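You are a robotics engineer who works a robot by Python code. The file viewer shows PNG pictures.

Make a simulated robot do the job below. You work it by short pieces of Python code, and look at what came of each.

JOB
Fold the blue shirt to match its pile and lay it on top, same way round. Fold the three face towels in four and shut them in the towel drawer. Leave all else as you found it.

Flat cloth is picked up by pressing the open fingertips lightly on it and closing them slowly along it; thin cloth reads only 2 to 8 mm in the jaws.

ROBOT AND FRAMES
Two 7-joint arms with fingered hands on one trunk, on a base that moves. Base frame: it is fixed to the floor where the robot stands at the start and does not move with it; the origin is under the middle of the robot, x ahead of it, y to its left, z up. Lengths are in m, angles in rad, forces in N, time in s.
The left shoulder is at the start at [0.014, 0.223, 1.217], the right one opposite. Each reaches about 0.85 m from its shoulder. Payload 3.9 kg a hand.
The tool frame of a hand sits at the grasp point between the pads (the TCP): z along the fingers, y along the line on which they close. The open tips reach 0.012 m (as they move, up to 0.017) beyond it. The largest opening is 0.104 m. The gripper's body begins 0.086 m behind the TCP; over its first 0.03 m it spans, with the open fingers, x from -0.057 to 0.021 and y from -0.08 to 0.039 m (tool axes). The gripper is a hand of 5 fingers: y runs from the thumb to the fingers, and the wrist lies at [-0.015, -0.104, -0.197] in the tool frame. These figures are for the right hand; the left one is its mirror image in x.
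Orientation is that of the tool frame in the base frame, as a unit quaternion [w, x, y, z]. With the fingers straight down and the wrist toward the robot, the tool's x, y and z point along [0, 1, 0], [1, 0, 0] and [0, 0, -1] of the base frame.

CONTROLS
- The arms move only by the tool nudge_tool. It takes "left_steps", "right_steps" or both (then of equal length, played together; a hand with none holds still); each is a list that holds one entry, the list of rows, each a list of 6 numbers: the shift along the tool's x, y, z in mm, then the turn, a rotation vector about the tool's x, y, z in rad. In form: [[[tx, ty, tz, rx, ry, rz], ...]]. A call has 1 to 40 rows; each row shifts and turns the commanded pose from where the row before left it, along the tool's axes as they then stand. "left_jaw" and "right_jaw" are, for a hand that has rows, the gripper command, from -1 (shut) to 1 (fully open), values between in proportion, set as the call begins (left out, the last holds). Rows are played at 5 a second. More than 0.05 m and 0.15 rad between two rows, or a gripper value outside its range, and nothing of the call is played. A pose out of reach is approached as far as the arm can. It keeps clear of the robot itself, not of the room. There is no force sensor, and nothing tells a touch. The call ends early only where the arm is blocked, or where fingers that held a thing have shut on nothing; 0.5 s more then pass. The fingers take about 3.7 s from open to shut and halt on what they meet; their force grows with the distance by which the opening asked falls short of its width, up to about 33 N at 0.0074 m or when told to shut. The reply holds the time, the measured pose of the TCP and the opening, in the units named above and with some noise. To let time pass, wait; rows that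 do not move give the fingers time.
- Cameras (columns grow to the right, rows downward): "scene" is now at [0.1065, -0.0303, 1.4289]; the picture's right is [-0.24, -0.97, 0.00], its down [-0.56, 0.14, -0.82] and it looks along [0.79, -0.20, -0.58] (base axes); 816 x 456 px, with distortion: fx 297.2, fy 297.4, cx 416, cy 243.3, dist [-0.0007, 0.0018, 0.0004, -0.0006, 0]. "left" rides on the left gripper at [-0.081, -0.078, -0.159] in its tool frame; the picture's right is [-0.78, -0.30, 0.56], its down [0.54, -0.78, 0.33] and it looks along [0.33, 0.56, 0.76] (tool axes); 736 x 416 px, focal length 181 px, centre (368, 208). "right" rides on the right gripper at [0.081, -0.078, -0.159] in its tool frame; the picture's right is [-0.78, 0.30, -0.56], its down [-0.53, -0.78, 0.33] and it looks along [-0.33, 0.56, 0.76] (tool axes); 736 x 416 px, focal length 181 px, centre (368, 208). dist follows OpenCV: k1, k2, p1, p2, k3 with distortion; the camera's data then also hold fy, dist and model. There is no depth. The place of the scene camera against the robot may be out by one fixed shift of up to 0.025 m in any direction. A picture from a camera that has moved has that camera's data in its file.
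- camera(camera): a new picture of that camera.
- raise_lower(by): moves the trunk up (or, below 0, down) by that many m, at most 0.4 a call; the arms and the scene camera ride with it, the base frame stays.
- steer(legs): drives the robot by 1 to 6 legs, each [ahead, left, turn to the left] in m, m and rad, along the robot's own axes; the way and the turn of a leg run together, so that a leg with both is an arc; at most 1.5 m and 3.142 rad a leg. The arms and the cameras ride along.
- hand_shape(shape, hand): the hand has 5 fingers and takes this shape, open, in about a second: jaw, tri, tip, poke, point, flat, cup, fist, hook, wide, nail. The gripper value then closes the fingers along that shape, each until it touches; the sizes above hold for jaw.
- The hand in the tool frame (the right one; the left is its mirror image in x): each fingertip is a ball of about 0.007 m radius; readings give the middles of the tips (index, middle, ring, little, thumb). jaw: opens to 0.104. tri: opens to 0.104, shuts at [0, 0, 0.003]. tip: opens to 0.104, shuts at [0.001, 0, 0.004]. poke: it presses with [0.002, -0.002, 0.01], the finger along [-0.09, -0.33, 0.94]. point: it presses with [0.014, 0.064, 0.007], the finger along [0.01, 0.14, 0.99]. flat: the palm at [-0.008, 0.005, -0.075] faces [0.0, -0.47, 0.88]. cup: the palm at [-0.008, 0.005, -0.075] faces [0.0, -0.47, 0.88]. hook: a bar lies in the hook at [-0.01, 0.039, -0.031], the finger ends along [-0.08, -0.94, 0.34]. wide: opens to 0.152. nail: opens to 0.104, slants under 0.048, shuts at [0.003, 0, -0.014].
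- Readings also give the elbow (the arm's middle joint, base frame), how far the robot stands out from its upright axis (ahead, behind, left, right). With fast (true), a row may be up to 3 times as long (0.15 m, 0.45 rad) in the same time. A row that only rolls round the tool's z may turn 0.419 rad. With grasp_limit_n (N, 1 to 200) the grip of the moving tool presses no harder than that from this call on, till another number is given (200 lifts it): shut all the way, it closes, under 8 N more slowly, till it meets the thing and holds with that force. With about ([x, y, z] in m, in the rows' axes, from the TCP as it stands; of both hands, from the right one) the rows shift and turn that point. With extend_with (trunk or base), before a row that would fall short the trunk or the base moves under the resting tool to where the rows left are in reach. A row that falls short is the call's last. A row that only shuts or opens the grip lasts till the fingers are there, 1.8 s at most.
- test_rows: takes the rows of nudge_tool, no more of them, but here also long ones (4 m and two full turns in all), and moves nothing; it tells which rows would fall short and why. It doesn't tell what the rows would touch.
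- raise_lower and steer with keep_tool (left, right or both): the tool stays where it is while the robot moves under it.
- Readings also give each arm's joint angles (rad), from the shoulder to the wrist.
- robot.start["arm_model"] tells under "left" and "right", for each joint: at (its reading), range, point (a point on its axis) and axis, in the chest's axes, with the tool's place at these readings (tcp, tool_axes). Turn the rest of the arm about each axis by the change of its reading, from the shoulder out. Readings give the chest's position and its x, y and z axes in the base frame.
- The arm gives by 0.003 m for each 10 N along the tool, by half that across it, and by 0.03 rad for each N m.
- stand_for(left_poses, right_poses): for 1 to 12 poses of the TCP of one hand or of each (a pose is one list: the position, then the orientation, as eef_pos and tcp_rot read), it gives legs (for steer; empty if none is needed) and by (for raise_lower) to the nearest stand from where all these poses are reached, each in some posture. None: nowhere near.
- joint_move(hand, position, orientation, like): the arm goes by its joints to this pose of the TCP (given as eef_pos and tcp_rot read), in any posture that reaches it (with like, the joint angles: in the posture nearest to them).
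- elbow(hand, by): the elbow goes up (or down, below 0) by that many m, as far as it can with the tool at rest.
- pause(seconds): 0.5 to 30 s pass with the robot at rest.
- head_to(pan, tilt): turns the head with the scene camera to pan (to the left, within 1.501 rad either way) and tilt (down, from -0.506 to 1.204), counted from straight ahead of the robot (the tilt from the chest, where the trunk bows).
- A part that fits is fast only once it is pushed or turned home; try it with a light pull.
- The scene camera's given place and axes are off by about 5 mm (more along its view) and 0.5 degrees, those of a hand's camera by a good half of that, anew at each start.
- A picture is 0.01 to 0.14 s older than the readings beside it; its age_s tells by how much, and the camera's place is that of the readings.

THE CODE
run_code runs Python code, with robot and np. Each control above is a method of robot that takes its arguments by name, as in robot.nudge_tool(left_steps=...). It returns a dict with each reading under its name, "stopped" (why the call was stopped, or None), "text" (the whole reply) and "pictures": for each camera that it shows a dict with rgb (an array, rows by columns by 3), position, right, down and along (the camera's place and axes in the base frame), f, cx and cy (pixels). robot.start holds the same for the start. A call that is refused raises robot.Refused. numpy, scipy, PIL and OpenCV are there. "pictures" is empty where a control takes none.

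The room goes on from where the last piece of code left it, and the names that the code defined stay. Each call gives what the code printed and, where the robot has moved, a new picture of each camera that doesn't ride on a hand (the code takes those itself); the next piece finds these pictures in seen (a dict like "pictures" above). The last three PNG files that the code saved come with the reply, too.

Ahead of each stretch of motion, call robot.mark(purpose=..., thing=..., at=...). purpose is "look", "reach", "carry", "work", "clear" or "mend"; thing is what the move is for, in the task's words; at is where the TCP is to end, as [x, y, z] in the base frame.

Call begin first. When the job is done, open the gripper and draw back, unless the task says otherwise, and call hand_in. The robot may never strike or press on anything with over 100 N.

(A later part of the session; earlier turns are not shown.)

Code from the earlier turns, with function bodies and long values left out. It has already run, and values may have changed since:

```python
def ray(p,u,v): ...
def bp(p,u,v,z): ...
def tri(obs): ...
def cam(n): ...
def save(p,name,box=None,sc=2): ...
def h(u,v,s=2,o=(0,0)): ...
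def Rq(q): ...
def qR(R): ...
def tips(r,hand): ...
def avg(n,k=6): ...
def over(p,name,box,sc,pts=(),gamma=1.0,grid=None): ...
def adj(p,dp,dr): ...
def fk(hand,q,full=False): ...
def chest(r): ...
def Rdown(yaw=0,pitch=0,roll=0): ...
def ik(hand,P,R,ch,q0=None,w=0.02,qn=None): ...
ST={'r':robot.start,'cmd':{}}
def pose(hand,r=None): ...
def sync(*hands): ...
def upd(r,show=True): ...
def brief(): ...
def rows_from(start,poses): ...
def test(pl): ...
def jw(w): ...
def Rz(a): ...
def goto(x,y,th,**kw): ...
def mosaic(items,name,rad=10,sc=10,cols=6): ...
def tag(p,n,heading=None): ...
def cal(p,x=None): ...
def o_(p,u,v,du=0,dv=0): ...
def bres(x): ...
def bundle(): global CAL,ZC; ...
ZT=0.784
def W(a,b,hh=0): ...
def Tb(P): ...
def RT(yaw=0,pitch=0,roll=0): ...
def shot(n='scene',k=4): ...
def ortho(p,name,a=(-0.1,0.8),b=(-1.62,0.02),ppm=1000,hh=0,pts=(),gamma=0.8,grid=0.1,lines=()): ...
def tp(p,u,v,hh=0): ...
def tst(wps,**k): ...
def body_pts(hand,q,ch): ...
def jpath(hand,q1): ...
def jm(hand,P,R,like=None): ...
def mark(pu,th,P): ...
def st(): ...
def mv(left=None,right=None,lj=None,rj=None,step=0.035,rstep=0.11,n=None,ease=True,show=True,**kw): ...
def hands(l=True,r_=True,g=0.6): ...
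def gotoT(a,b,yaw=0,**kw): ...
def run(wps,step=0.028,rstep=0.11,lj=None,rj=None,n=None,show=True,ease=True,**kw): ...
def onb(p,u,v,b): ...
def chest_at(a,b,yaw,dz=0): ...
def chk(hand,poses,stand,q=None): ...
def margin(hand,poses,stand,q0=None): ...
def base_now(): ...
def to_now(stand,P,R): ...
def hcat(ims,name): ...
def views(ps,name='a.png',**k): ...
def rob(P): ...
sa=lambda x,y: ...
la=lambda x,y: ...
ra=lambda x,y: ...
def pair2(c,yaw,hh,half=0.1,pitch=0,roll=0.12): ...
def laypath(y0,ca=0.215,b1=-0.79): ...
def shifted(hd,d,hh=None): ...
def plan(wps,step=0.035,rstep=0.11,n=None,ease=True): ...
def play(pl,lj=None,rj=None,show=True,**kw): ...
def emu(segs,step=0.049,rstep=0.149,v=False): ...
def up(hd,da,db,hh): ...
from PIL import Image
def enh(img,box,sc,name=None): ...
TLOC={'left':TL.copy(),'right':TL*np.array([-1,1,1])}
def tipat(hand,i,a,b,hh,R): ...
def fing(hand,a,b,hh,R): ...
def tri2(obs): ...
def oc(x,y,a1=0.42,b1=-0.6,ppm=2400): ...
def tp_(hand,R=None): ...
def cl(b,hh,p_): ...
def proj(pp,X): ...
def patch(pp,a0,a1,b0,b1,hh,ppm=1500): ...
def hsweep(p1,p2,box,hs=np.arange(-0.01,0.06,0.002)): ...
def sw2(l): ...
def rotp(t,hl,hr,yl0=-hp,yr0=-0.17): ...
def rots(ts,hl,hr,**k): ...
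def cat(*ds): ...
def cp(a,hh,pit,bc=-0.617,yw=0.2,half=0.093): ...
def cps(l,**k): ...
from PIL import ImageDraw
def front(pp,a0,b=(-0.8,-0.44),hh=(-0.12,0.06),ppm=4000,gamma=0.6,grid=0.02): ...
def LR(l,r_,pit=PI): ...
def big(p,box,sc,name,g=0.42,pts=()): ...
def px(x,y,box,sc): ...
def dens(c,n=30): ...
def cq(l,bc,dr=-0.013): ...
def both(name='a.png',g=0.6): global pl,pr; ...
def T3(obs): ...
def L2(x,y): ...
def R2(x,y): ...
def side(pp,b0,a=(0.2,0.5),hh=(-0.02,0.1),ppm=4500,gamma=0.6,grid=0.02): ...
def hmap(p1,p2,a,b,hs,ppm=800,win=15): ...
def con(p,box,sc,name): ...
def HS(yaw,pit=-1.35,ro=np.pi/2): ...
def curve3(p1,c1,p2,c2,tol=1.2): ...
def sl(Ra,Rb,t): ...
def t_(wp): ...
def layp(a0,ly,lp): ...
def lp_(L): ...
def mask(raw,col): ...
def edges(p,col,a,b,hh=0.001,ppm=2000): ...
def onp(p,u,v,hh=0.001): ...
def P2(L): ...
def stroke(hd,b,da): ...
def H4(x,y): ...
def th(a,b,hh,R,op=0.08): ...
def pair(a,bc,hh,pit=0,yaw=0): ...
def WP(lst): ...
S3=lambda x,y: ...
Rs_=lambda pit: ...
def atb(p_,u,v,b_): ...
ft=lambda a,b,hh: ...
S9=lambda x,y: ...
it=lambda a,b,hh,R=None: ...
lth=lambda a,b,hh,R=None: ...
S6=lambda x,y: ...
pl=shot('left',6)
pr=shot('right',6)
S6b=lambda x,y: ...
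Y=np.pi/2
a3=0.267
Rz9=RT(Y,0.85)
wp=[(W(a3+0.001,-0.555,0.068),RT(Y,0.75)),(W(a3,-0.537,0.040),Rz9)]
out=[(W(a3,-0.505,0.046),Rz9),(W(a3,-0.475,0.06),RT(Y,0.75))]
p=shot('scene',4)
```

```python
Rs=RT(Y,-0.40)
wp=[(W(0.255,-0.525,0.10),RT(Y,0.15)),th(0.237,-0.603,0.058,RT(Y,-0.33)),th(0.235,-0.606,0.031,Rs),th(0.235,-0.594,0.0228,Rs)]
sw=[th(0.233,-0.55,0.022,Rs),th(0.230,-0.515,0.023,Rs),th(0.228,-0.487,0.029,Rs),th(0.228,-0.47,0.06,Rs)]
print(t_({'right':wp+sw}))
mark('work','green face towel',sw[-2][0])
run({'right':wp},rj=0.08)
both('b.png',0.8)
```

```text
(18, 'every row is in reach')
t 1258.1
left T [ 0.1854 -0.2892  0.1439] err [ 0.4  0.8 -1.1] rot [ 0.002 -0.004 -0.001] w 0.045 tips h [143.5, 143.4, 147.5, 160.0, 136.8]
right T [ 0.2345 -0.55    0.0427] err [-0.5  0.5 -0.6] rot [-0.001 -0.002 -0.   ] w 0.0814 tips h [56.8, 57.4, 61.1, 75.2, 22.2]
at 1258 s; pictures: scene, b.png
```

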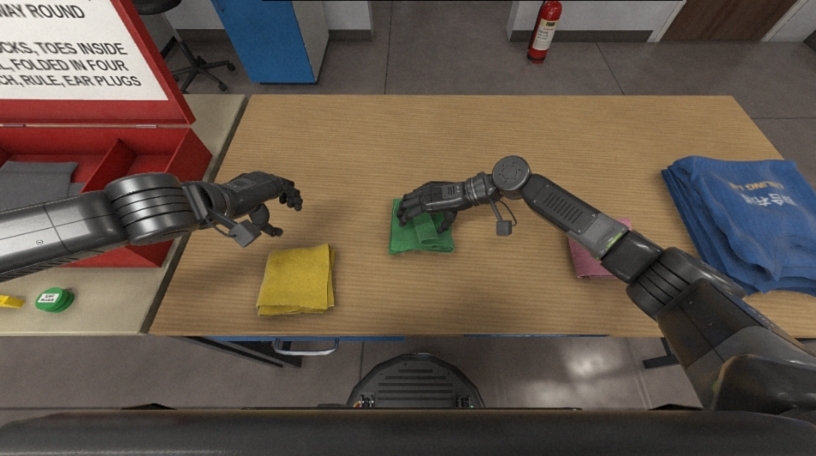

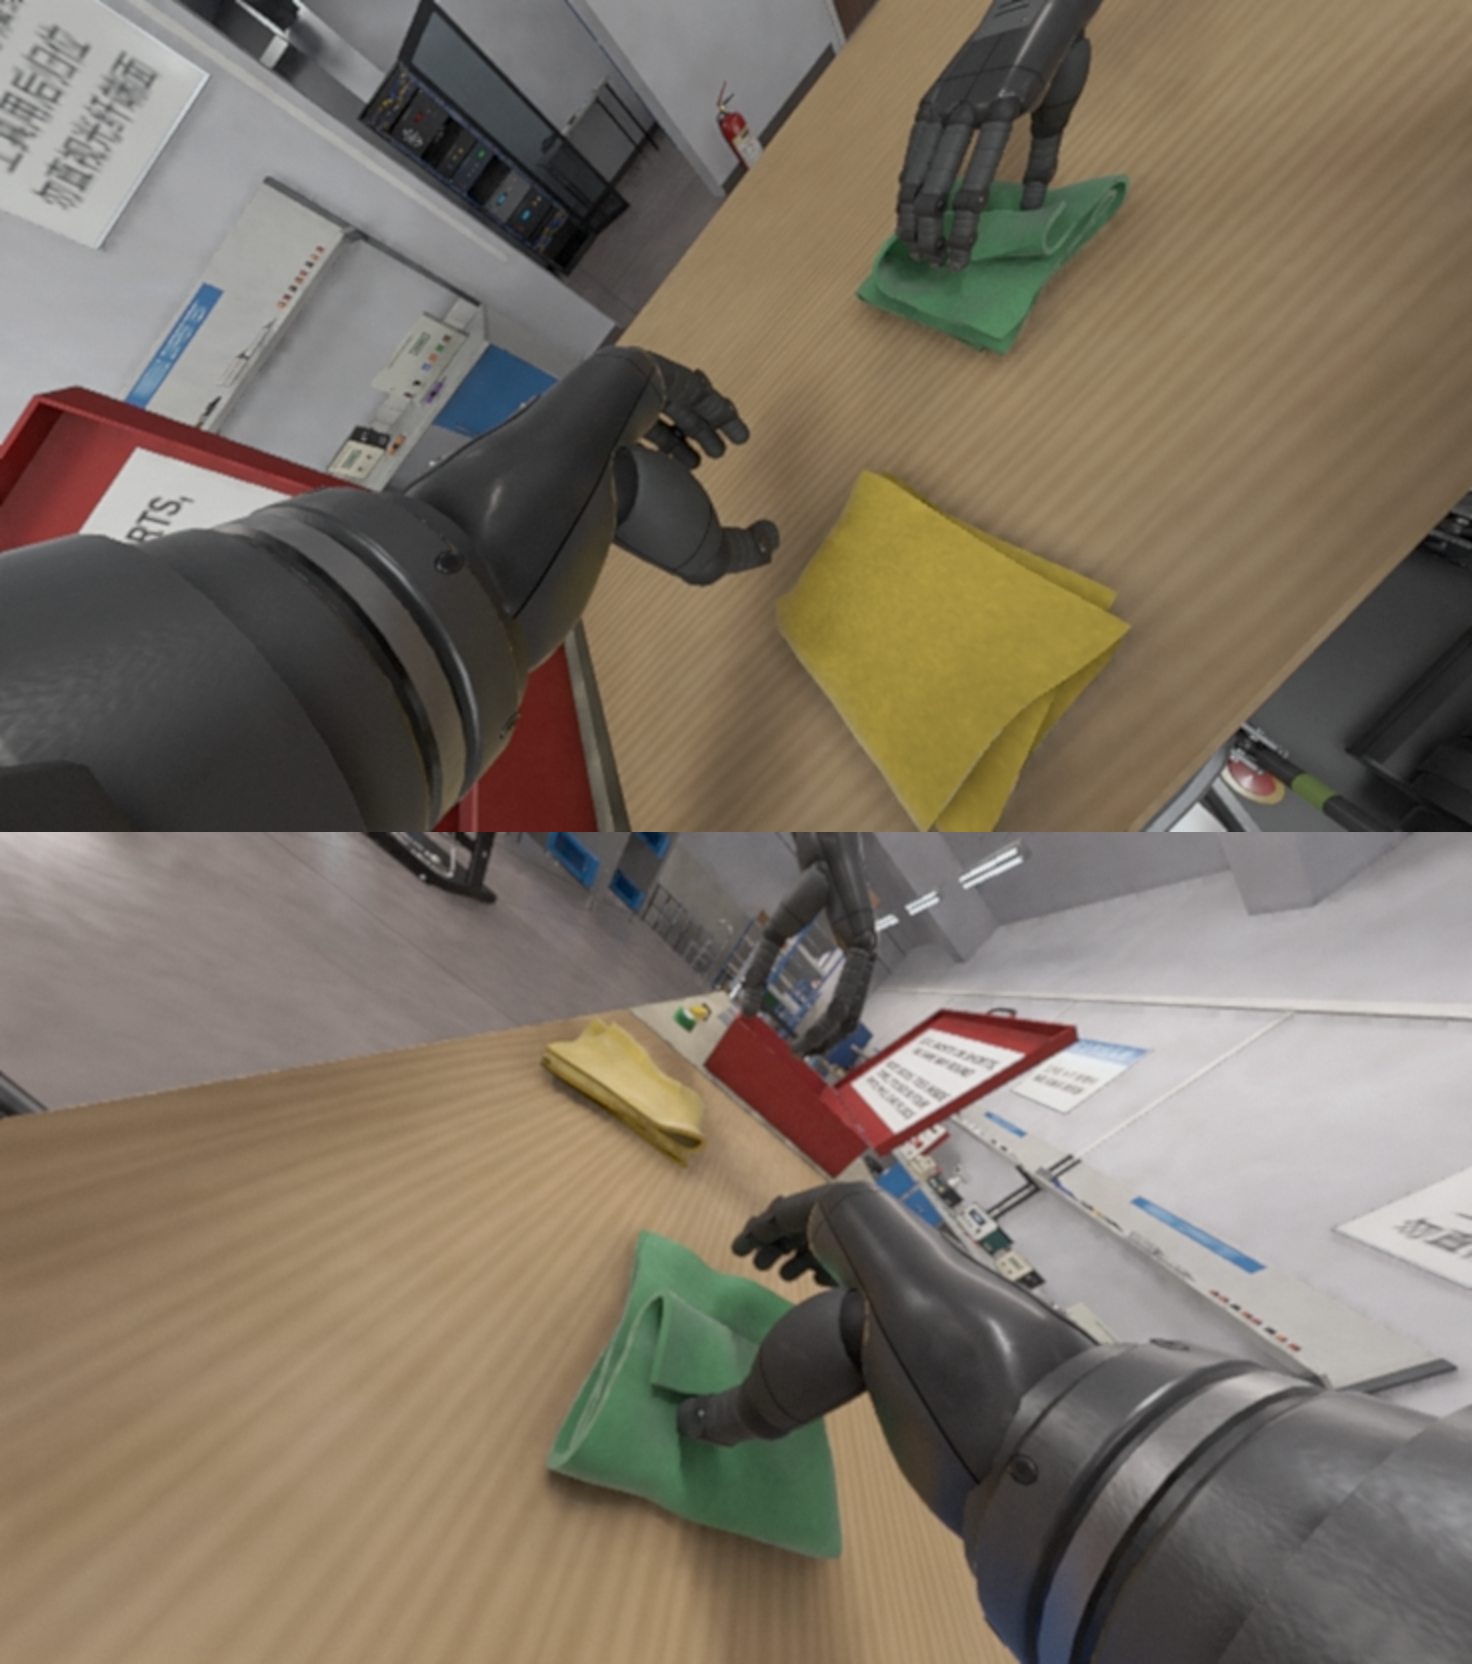

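```python
sw=[th(0.235,-0.585,0.027,Rs),th(0.232,-0.55,0.026,Rs),th(0.229,-0.51,0.025,Rs),th(0.227,-0.485,0.029,Rs),th(0.227,-0.475,0.06,Rs)]
run({'right':sw},step=0.016)
both('b.png',0.8)
p=shot('scene',4); over(p,'s.png',(330,150,550,290),6)
```

```text
t 1261.0
left T [ 0.1856 -0.2893  0.1438] err [ 0.6  0.7 -1.2] rot [ 0.002 -0.004 -0.001] w 0.045 tips h [143.4, 143.3, 147.4, 159.9, 136.7]
right T [ 0.2261 -0.4306  0.0791] err [-0.9  1.  -1.4] rot [-0.001 -0.002 -0.   ] w 0.0809 tips h [93.2, 93.8, 97.5, 111.6, 58.6]
at 1261 s; pictures: scene, b.png, s.png
```

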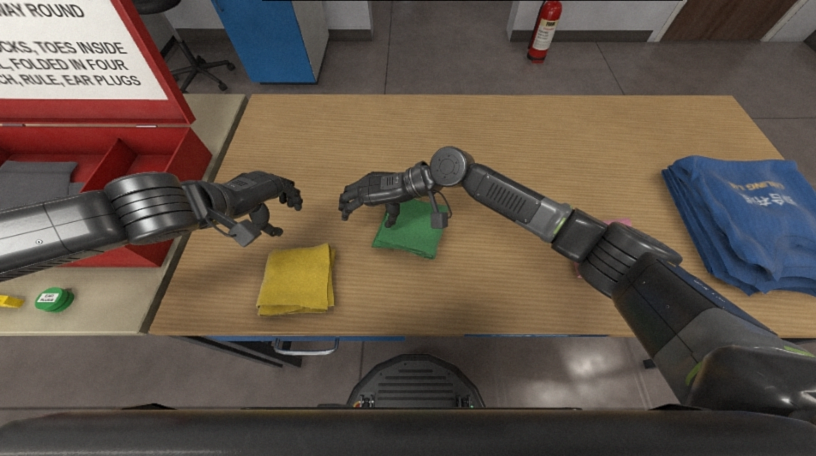

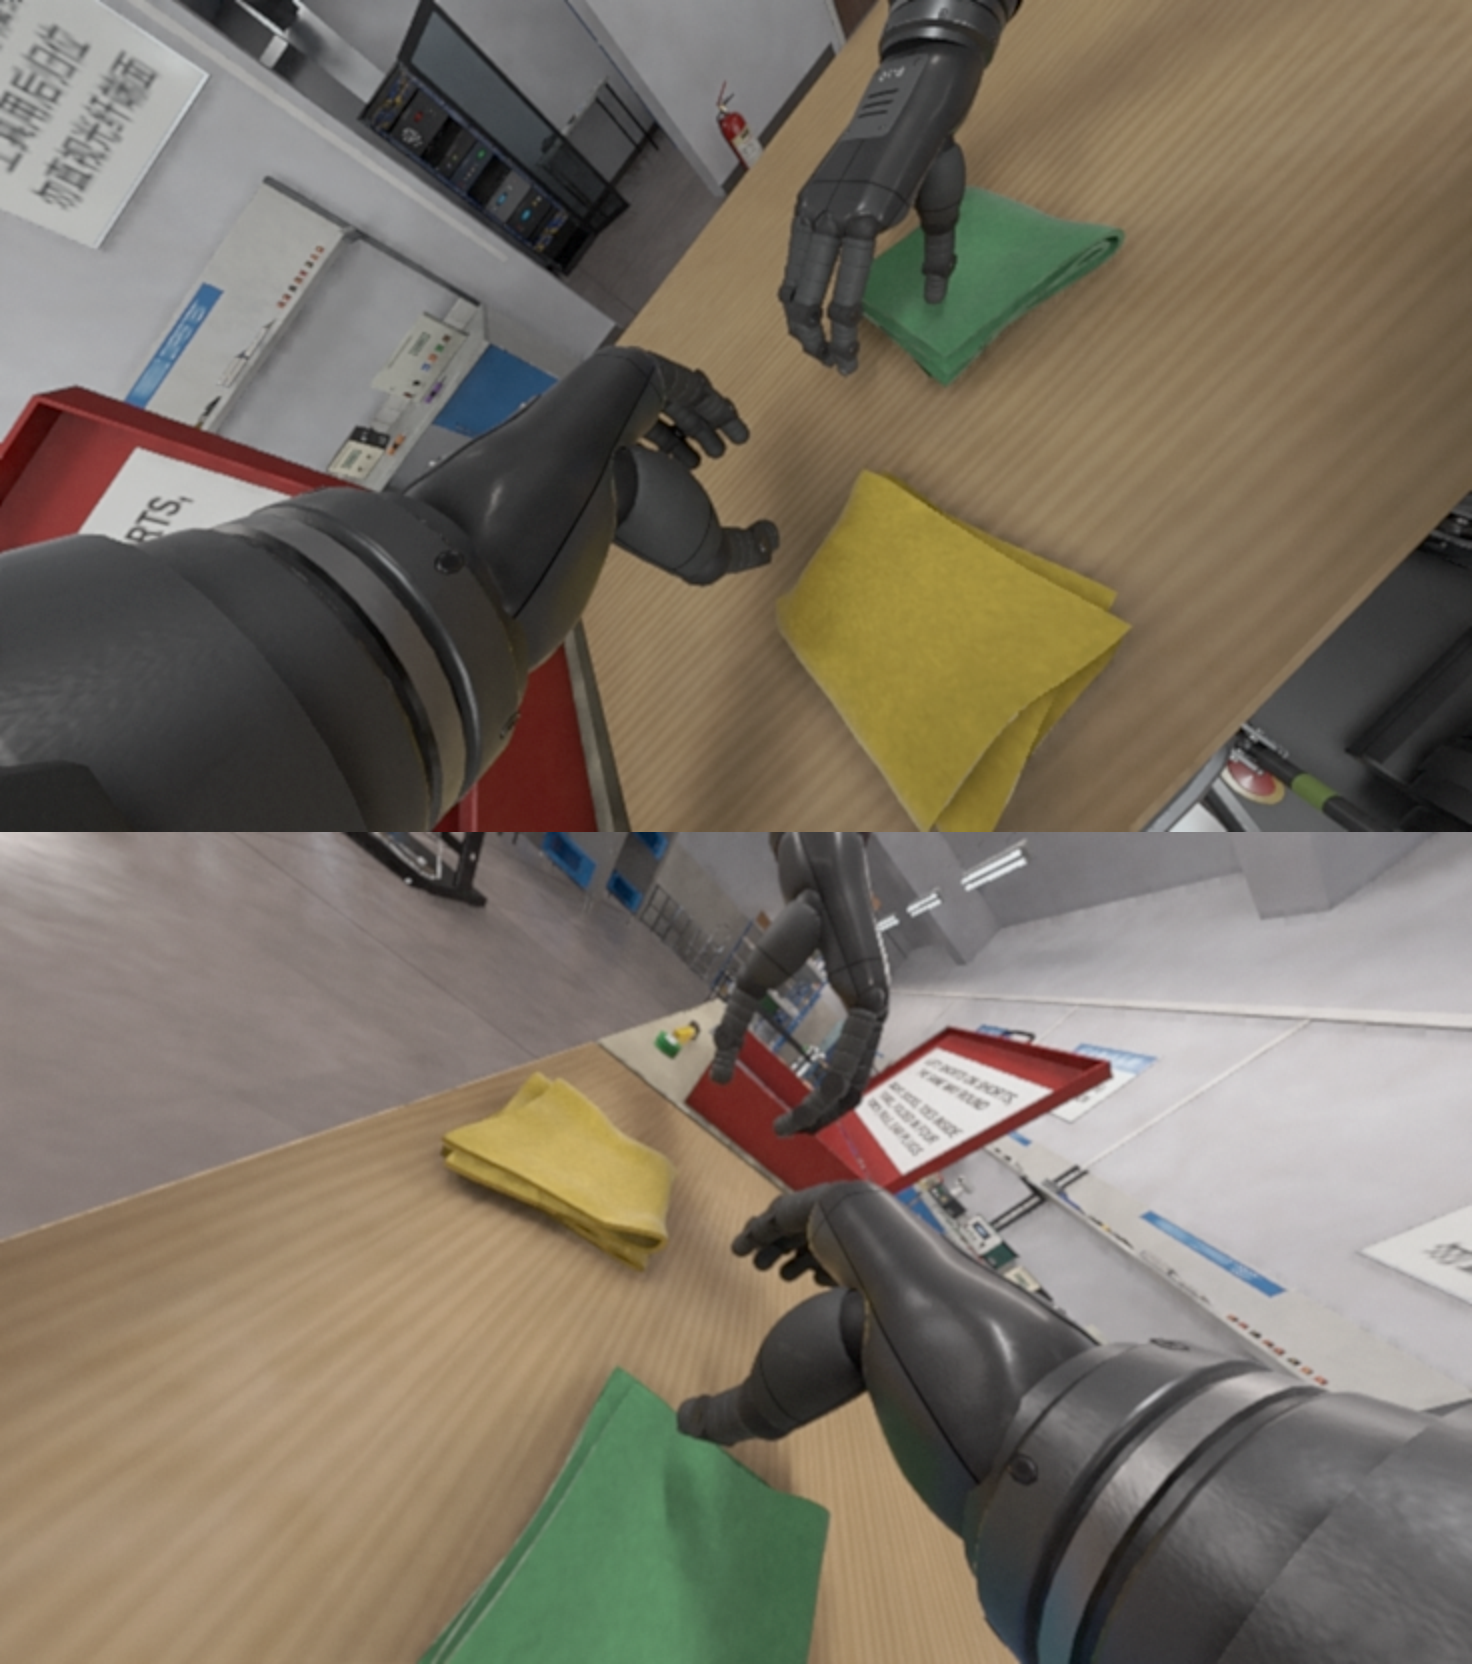

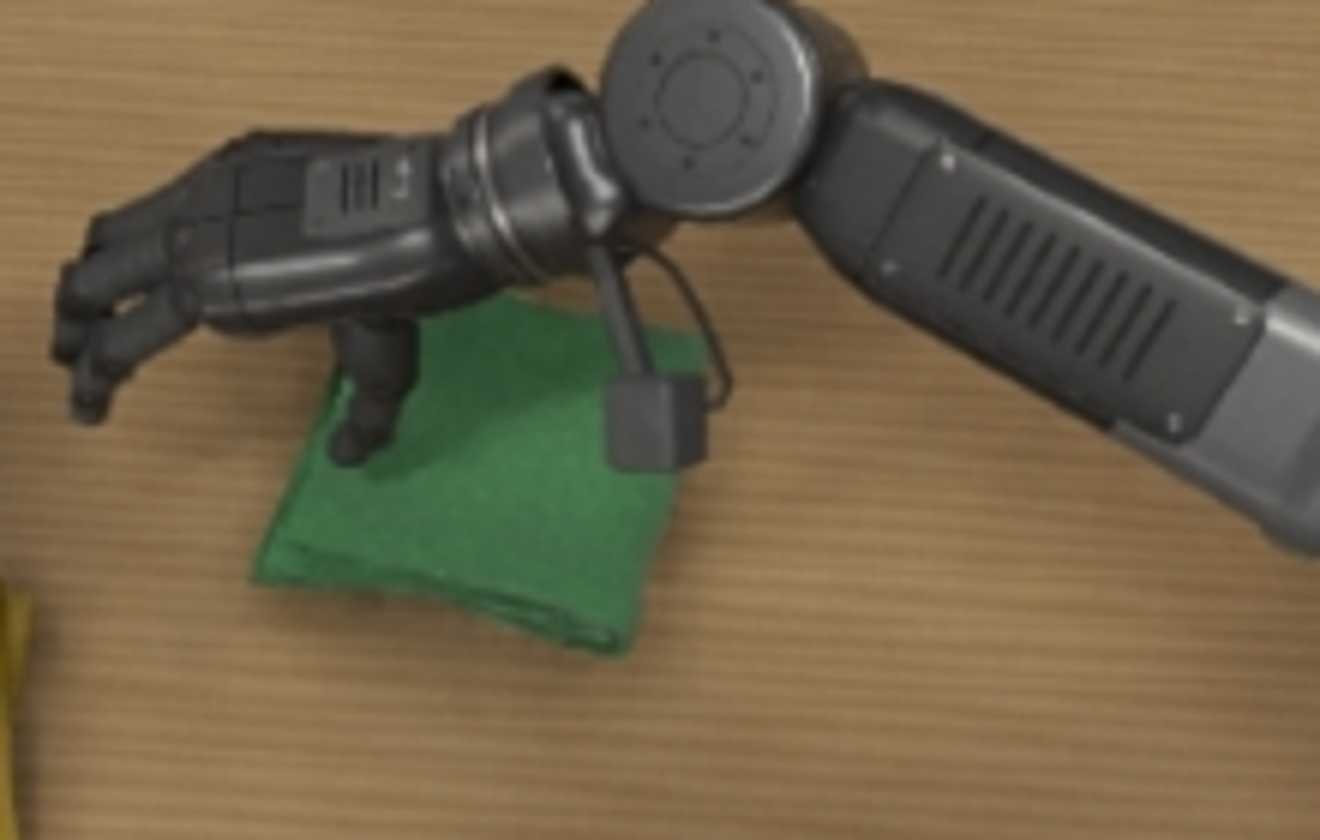

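```python
pH0=shot('scene',6); over(pH0,'s.png',(180,310,420,390),6,grid=10)
for stand in [(-0.56,-0.55,0),(-0.62,-0.55,0),(-0.60,-0.60,0)]:
  for pit in (-1.0,-1.25):
    Rg=RT(0,pit)
    s0=(-0.206,-0.535,0)
    wps=[(W(-0.14,-0.30,0.03),RT(-0.1,-0.7)),(W(-0.10,-0.30,-0.07),Rg),(W(-0.02,-0.30,-0.10),Rg),(W(-0.34,-0.30,-0.10),Rg)]
    print(stand,pit,emu([(stand,{'left':wps})]))
```

```text
(-0.56, -0.55, 0) -1.0 (15, 'every row is in reach')
(-0.56, -0.55, 0) -1.25 (17, 'left hand would fall short: row 10, 11, 12, 13 (row 10: joint 7 at its end (1 is at the shoulder); short by 0.032 m and 0.0 rad; another posture of the arm reaches the last pose')
(-0.62, -0.55, 0) -1.0 (15, 'left hand would fall short: row 9 (row 9: joint 7 at its end (1 is at the shoulder); short by 0.008 m and 0.0 rad; another posture of the arm reaches the last pose')
(-0.62, -0.55, 0) -1.25 (17, 'left hand would fall short: row 9, 10, 11, 12, 13, 14, 15 (row 9: joint 7 at its end (1 is at the shoulder); short by 0.01 m and 0.017 rad; another posture of the arm reaches the last pose')
(-0.6, -0.6, 0) -1.0 (15, 'every row is in reach')
(-0.6, -0.6, 0) -1.25 (17, 'left hand would fall short: row 9, 10, 11, 12, 13, 14, 15 (row 9: joint 7 at its end (1 is at the shoulder); short by 0.014 m and 0.017 rad; another posture of the arm reaches the last pose')
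at 1261 s; pictures: scene, s.png
```

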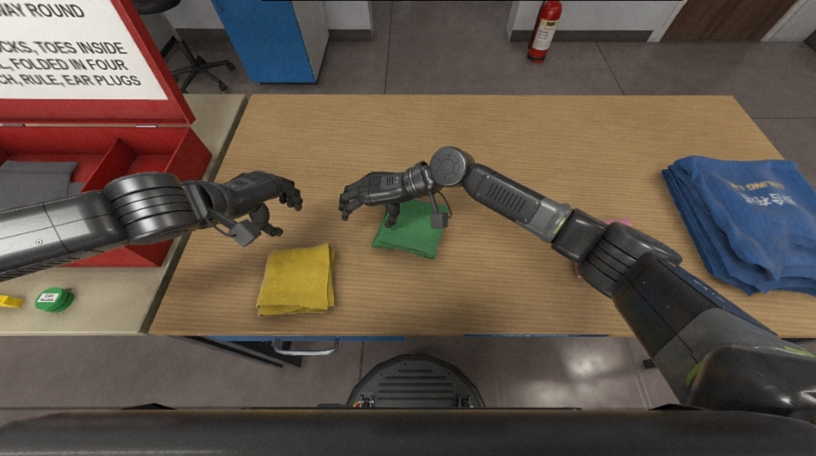

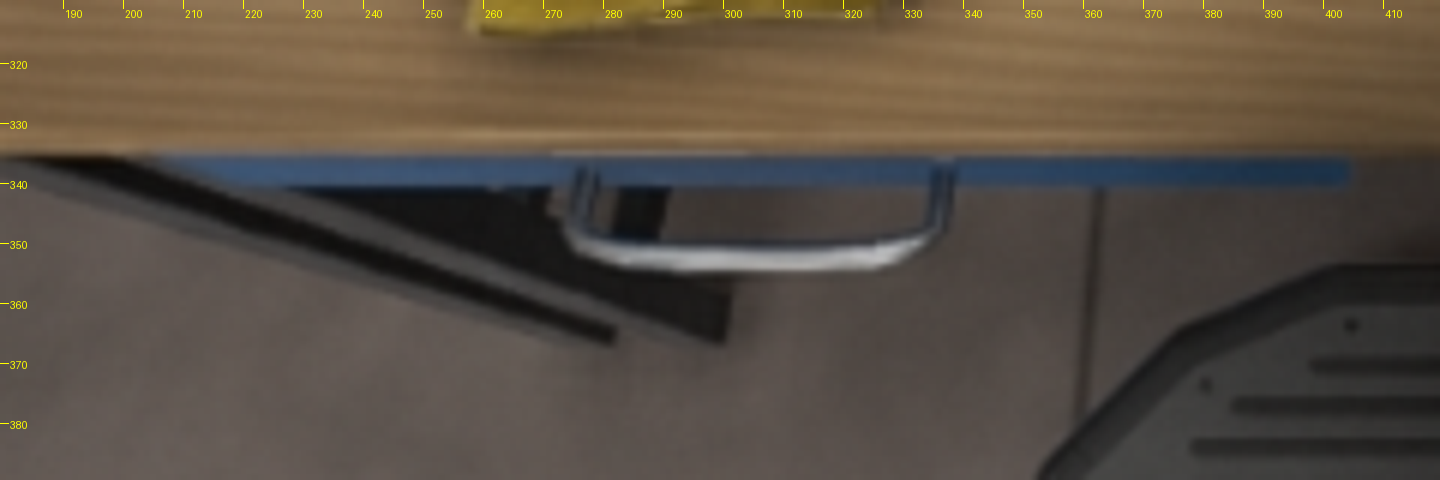

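```python
ortho(pr,'o.png',a=(-1.4,0.2),b=(-1.4,1.0),ppm=450,hh=-ZT,grid=0.2)
print(ST['r']['stands out'])
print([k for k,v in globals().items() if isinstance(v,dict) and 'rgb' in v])
```

```text
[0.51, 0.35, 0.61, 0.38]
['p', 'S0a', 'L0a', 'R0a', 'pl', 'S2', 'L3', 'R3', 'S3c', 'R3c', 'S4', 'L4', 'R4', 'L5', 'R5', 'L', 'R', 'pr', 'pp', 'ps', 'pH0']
at 1261 s; pictures: o.png
```

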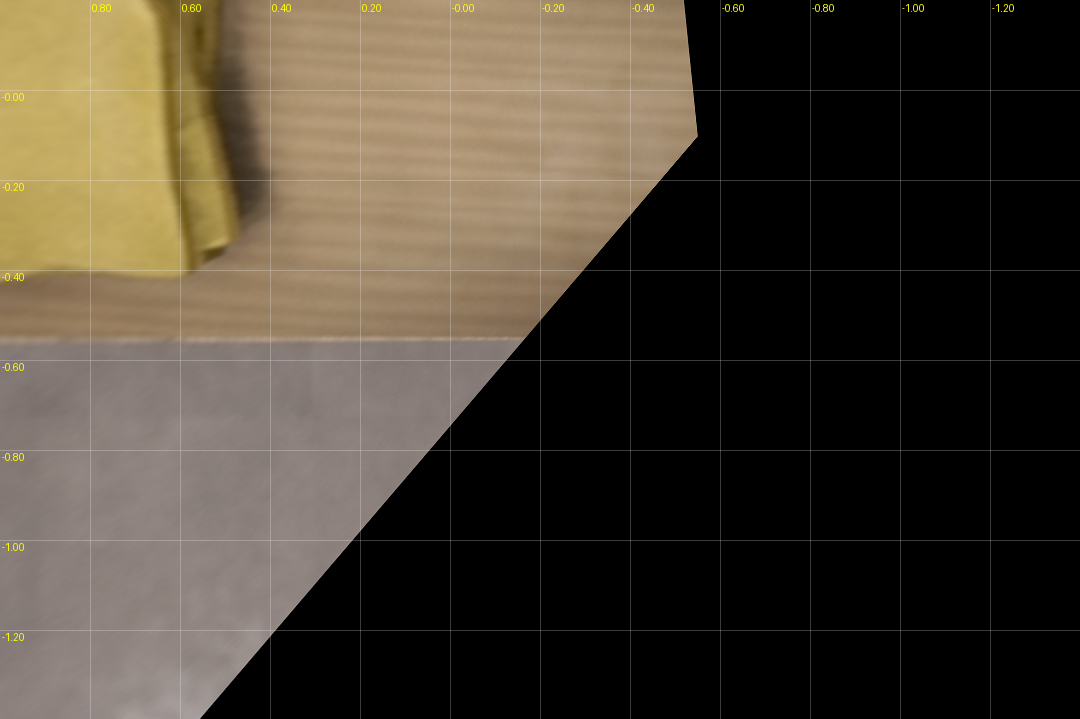

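```python
M=Image.new('RGB',(1500,1400))
names=['S0a','L0a','R0a','S2','L3','R3','S3c','R3c','S4','L4','R4','L5']
for i,nm in enumerate(names):
    q=globals()[nm]
    raw=ortho(q,None,a=(-1.4,0.2),b=(-1.4,0.8),ppm=210,hh=-ZT)
    im=Image.fromarray(raw); d=ImageDraw.Draw(im); d.text((5,5),nm+' '+str(np.round(Tb(q['position']),2)),fill=(255,255,0))
    x,y=(0.8+0.57)*210,(0.2+0.6)*210; d.ellipse([x-70,y-70,x+70,y+70],outline=(255,0,0))
    M.paste(im,((i%3)*490,(i//3)*345))
M.save('z.png')
```

```text
at 1261 s; pictures: z.png
```

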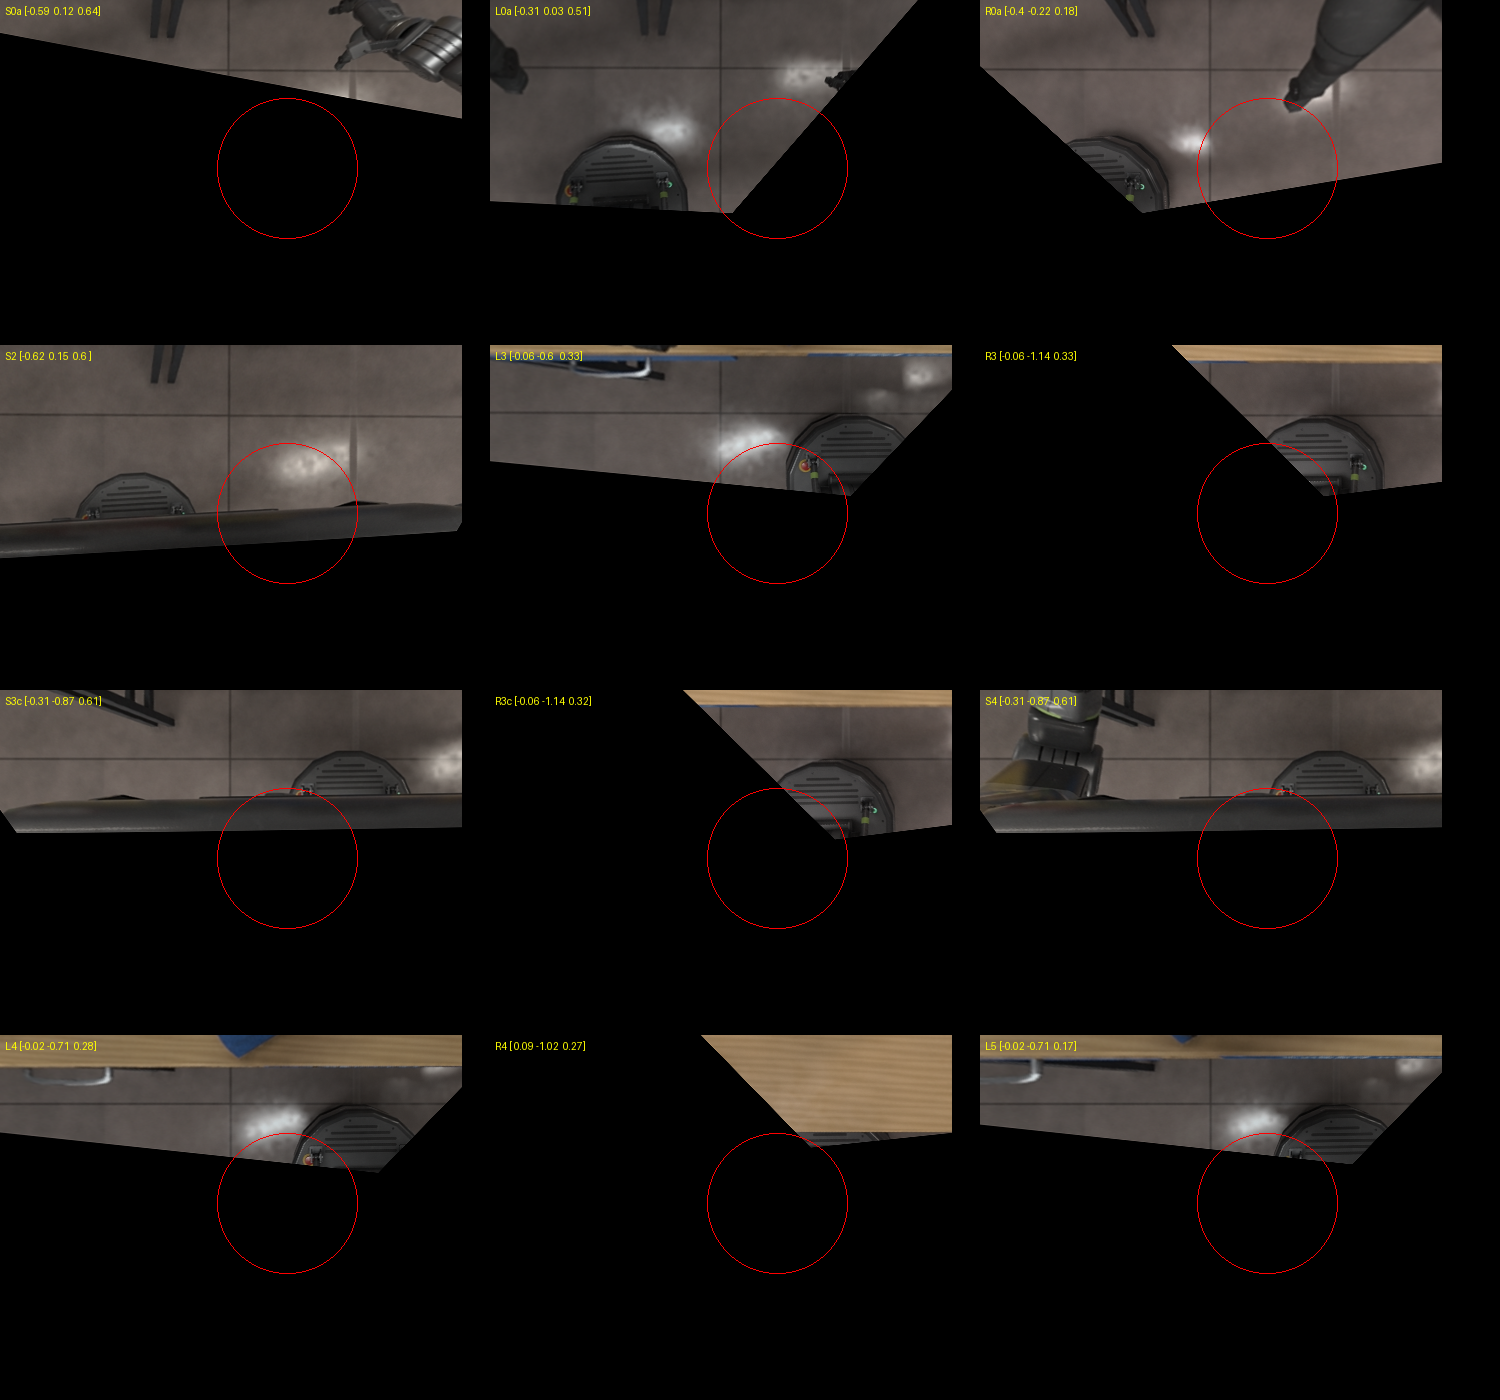

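```python
wp=[(W(0.225,-0.50,0.125),RT(1.5,-0.3)),(W(0.224,-0.665,0.15),RT(1.3,-0.1))]
mark('clear','green face towel',wp[-1][0])
run({'right':wp},rj=0.045)
p=shot('scene',4); pG=p
edges(p,'green',(0.1,0.45),(-0.75,-0.35),0.008)
mark('reach','towel drawer',W(-0.10,-0.30,-0.07))
r=gotoT(-0.56,-0.57,0)
pH1=shot('scene',6); over(pH1,'s.png',(200,130,480,300),5,grid=10)
both('b.png',0.8)
```

```text
t 1263.5
left T [ 0.1853 -0.2899  0.1442] err [ 0.3  0.1 -0.8] rot [ 0.002 -0.004 -0.001] w 0.045 tips h [143.8, 143.7, 147.8, 160.3, 137.1]
right T [ 0.2229 -0.6649  0.1493] err [-1.1  0.1 -0.7] rot [ 0.001 -0.002 -0.004] w 0.0452 tips h [149.0, 149.0, 152.6, 164.9, 143.1]
 b -0.4485 near 0.194 far 0.2545
 b -0.4865 near 0.191 far 0.356
 b -0.5245 near 0.1815 far 0.3405
 b -0.5625 near 0.1665 far 0.327
 b -0.6005 near 0.2365 far 0.318
 a 0.3435 left -0.472 right -0.519
 a 0.2895 left -0.4585 right -0.6135
 a 0.235 left -0.443 right -0.6
 a 0.1805 left -0.528 right -0.5835
t 1266.3 stopped None base [0.0971, -0.7241, -0.061] chest [0.0683, -0.7229, 1.2188] out [0.5, 0.35, 0.61, 0.54]
  left [0.5034, -0.503, 0.9284] w 0.045 err [0. 0. 0.] q [1.319, 1.351, -1.695, 2.276, 0.675, -0.731, 0.895] el [0.229, -0.194, 1.193]
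  right [0.5182, -0.8794, 0.9335] w 0.0452 err [0. 0. 0.] q [0.993, 0.894, -1.112, 1.845, 1.578, -0.979, -0.541] el [0.266, -1.204, 1.104]
robot T [-0.5596 -0.5697] -0.0015000000000000013
at 1266 s; pictures: scene, s.png, b.png
```

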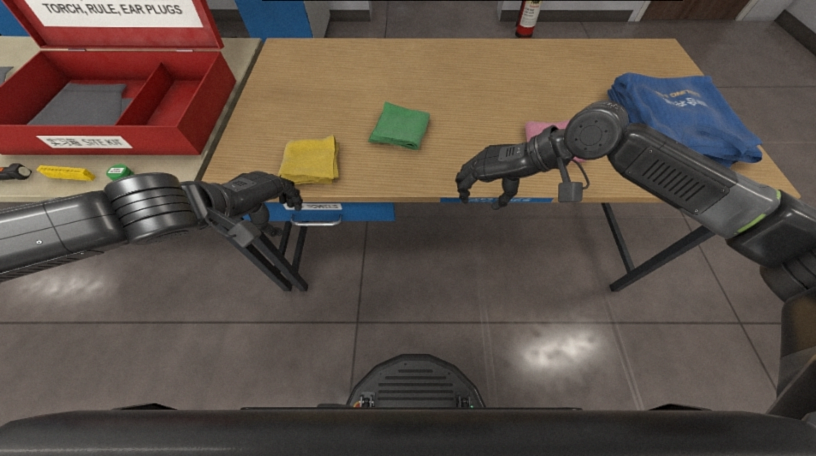

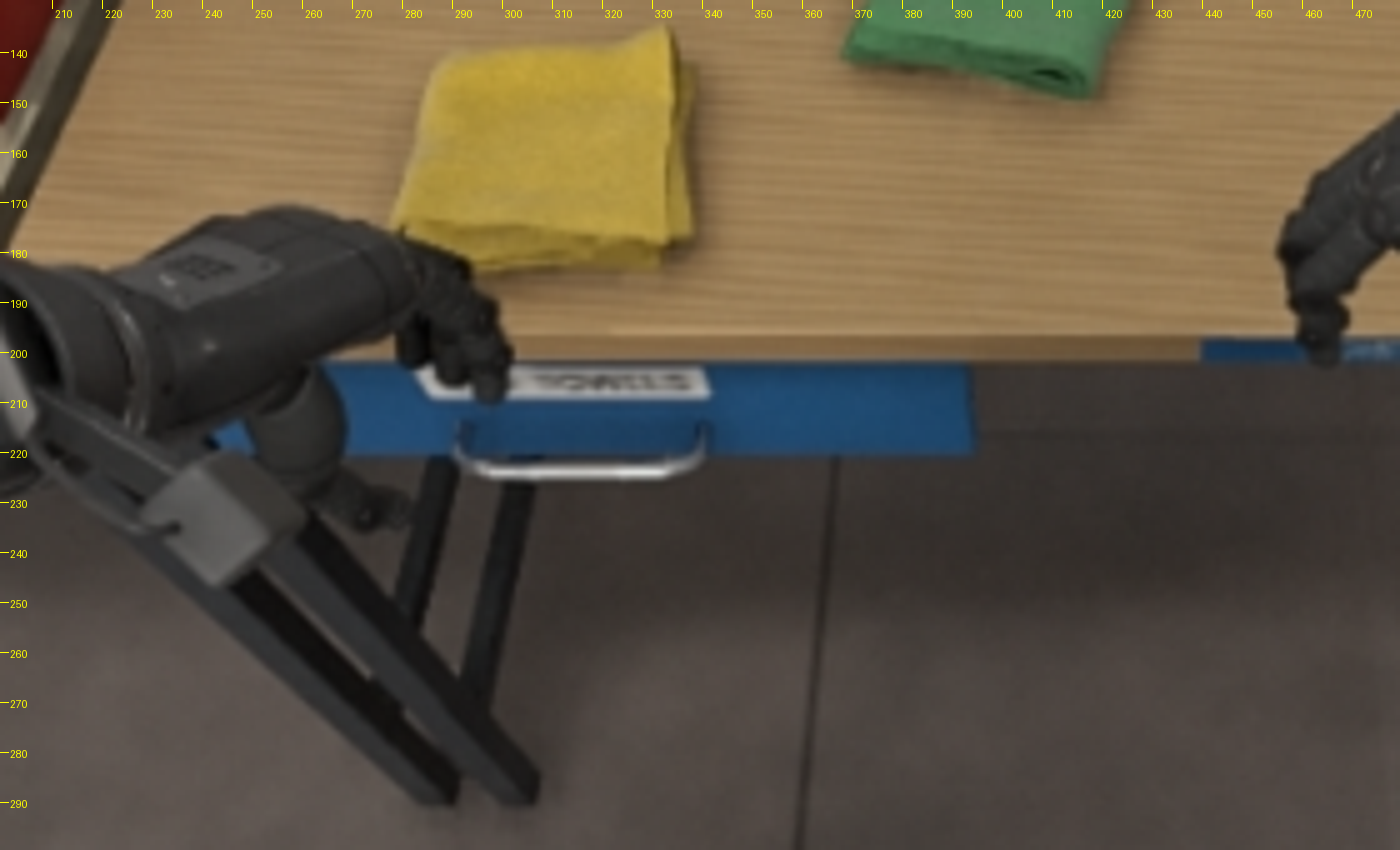

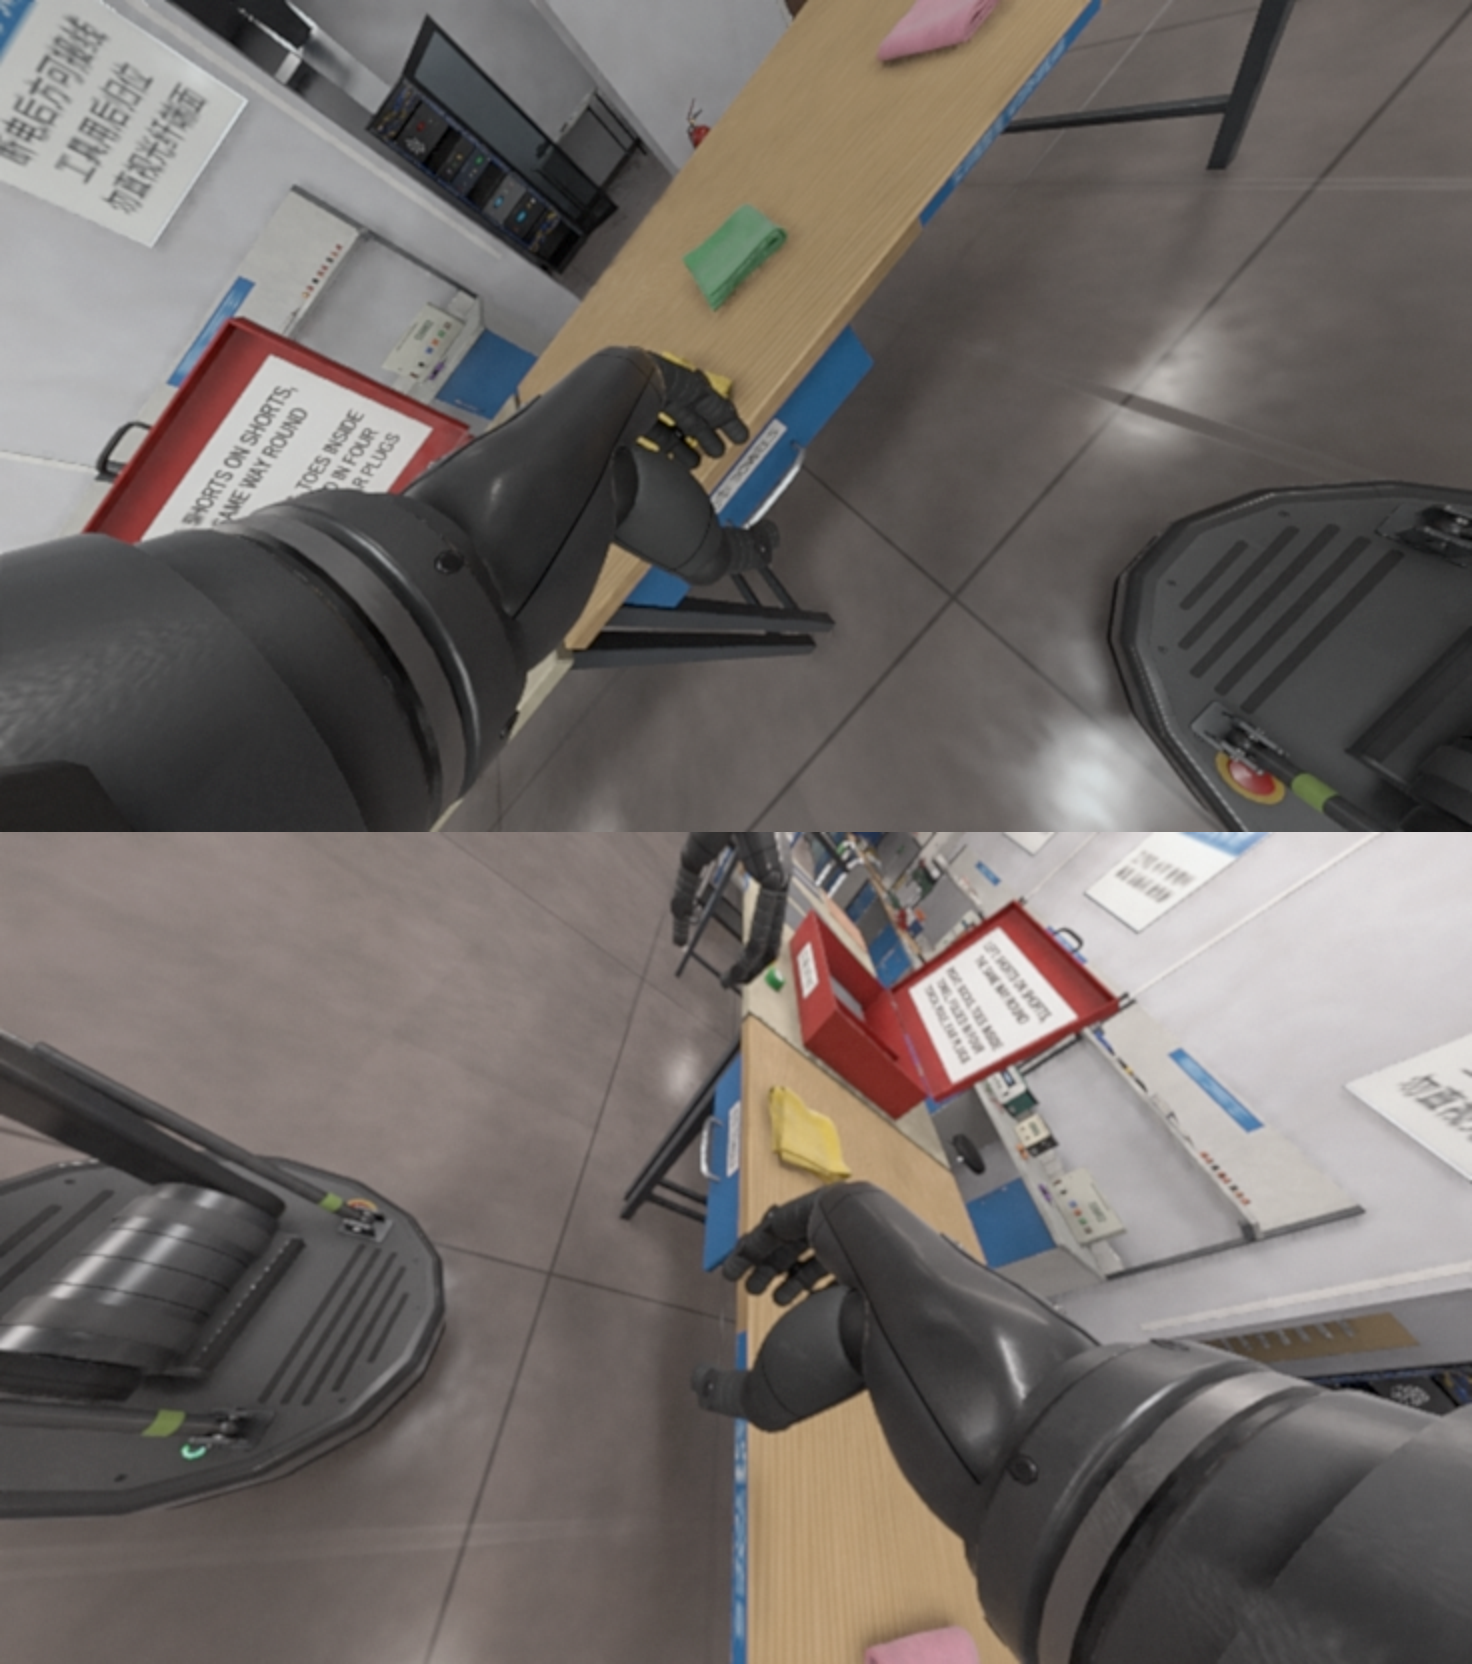

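```python
print('bar mid',T3([(pH0,304,352.3),(pH1,315.3,223.4)]))
print('post L',T3([(pH0,277.5,337.5),(pH1,293,214)]))
print('post R',T3([(pH0,336.7,337.2),(pH1,340.2,214)]))
print('front BR corner',T3([(pH0,404.5,340.3),(pH1,394.3,220.4),L2(873,362),R2(705,1271)]))
M=Image.new('RGB',(1500,900))
M.paste(over(pl,None,(345,195,425,285),9,[W(-0.03,-0.3,-0.10)],0.7,10),(0,0)); M.paste(over(pr,None,(325,110,395,210),9,[W(-0.03,-0.3,-0.10)],0.7,10),(760,0)); M.save('z.png')
```

```text
bar mid (array([-0.02 , -0.283, -0.101]), [[0.5, -0.0], [-0.4, -0.0]])
post L (array([ 0.013, -0.213, -0.102]), [[-0.0, 0.0], [0.0, 0.0]])
post R (array([ 0.014, -0.351, -0.104]), [[-0.2, 0.0], [0.1, 0.0]])
front BR corner (array([ 0.013, -0.509, -0.133]), [[-0.4, 0.1], [0.5, -0.5], [0.1, 0.2], [-0.2, -0.0]])
at 1266 s; pictures: z.png
```

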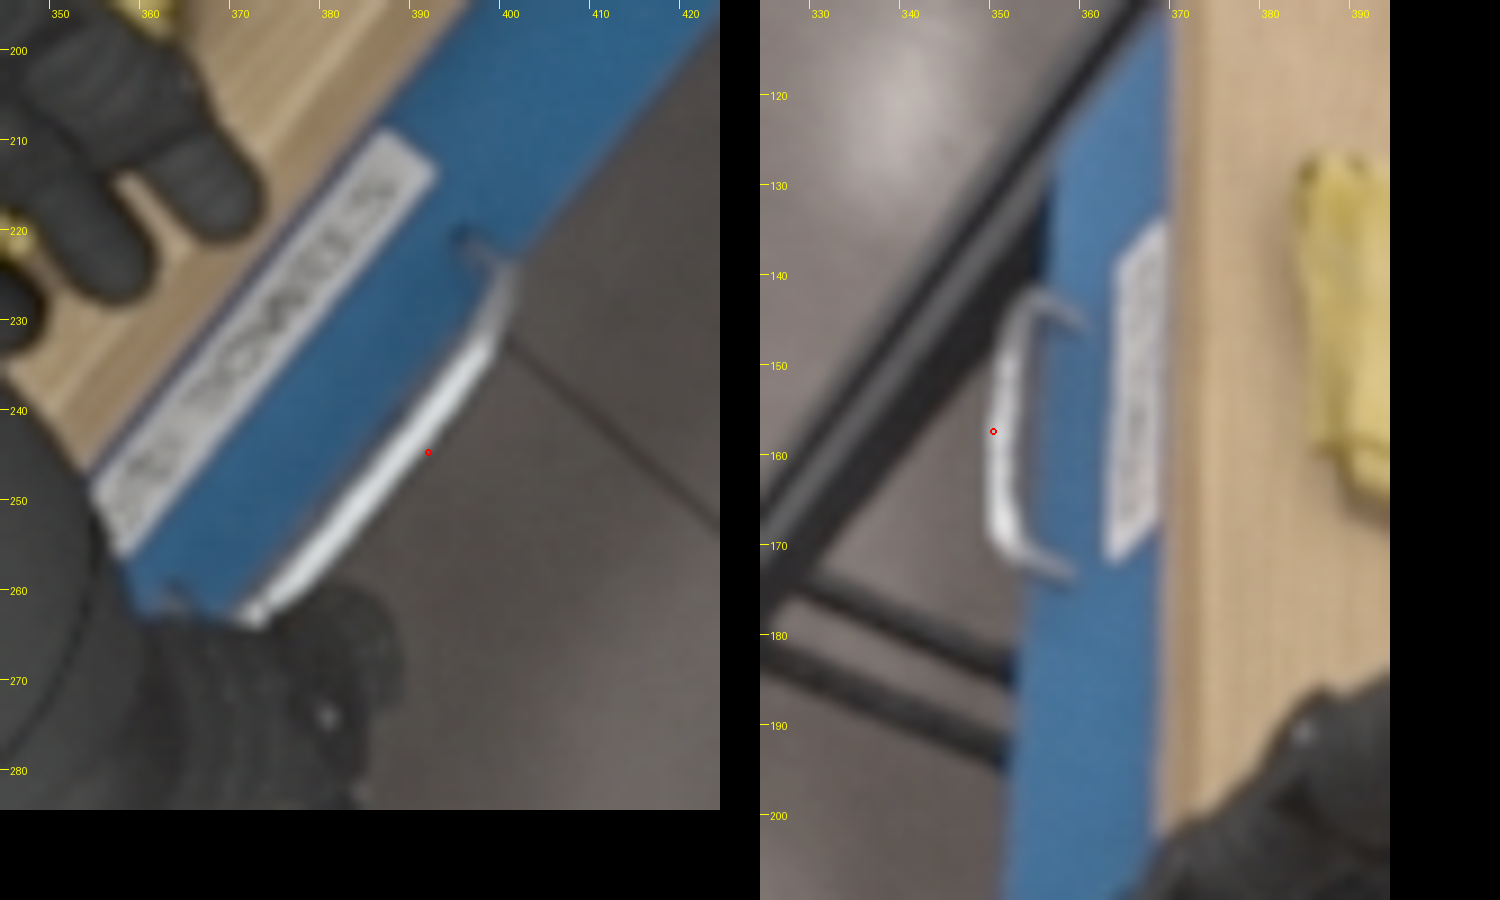

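```python
Rg=RT(0,-0.95)
bar=W(-0.021,-0.29,-0.101)
G=bar+0.006*Rg[:,2]
wp=[(W(-0.135,-0.31,0.04),RT(-0.15,-0.6)),(G-0.085*Rg[:,2],RT(0,-0.93)),(G-0.04*Rg[:,2],Rg)]
pull=[(G,Rg),(G+W(-0.32,0,0)-W(0,0,0),Rg)]
print(t_({'left':wp+pull}))
mark('reach','towel drawer',G)
run({'left':wp},lj=0.032)
both('b.png',0.8)
M=Image.new('RGB',(1500,900))
M.paste(over(pl,None,(320,150,460,300),6,[bar,G],0.7,10),(0,0)); M.paste(over(pr,None,(310,90,390,200),8,[bar,G],0.7,10),(850,0)); M.save('z.png')
```

```text
(31, 'every row is in reach')
t 1270.0
left T [-0.0475 -0.2894 -0.0814] err [ 1.2  0.6 -0.2] rot [-0.002 -0.001 -0.002] w 0.0312 tips h [-65.0, -65.6, -61.6, -53.4, -102.7]
right T [-0.1293 -0.7001  0.1489] err [ 0.7 -0.5 -0.6] rot [0.    0.002 0.   ] w 0.0452 tips h [148.6, 148.6, 152.1, 164.4, 142.7]
at 1270 s; pictures: scene, b.png, z.png
```

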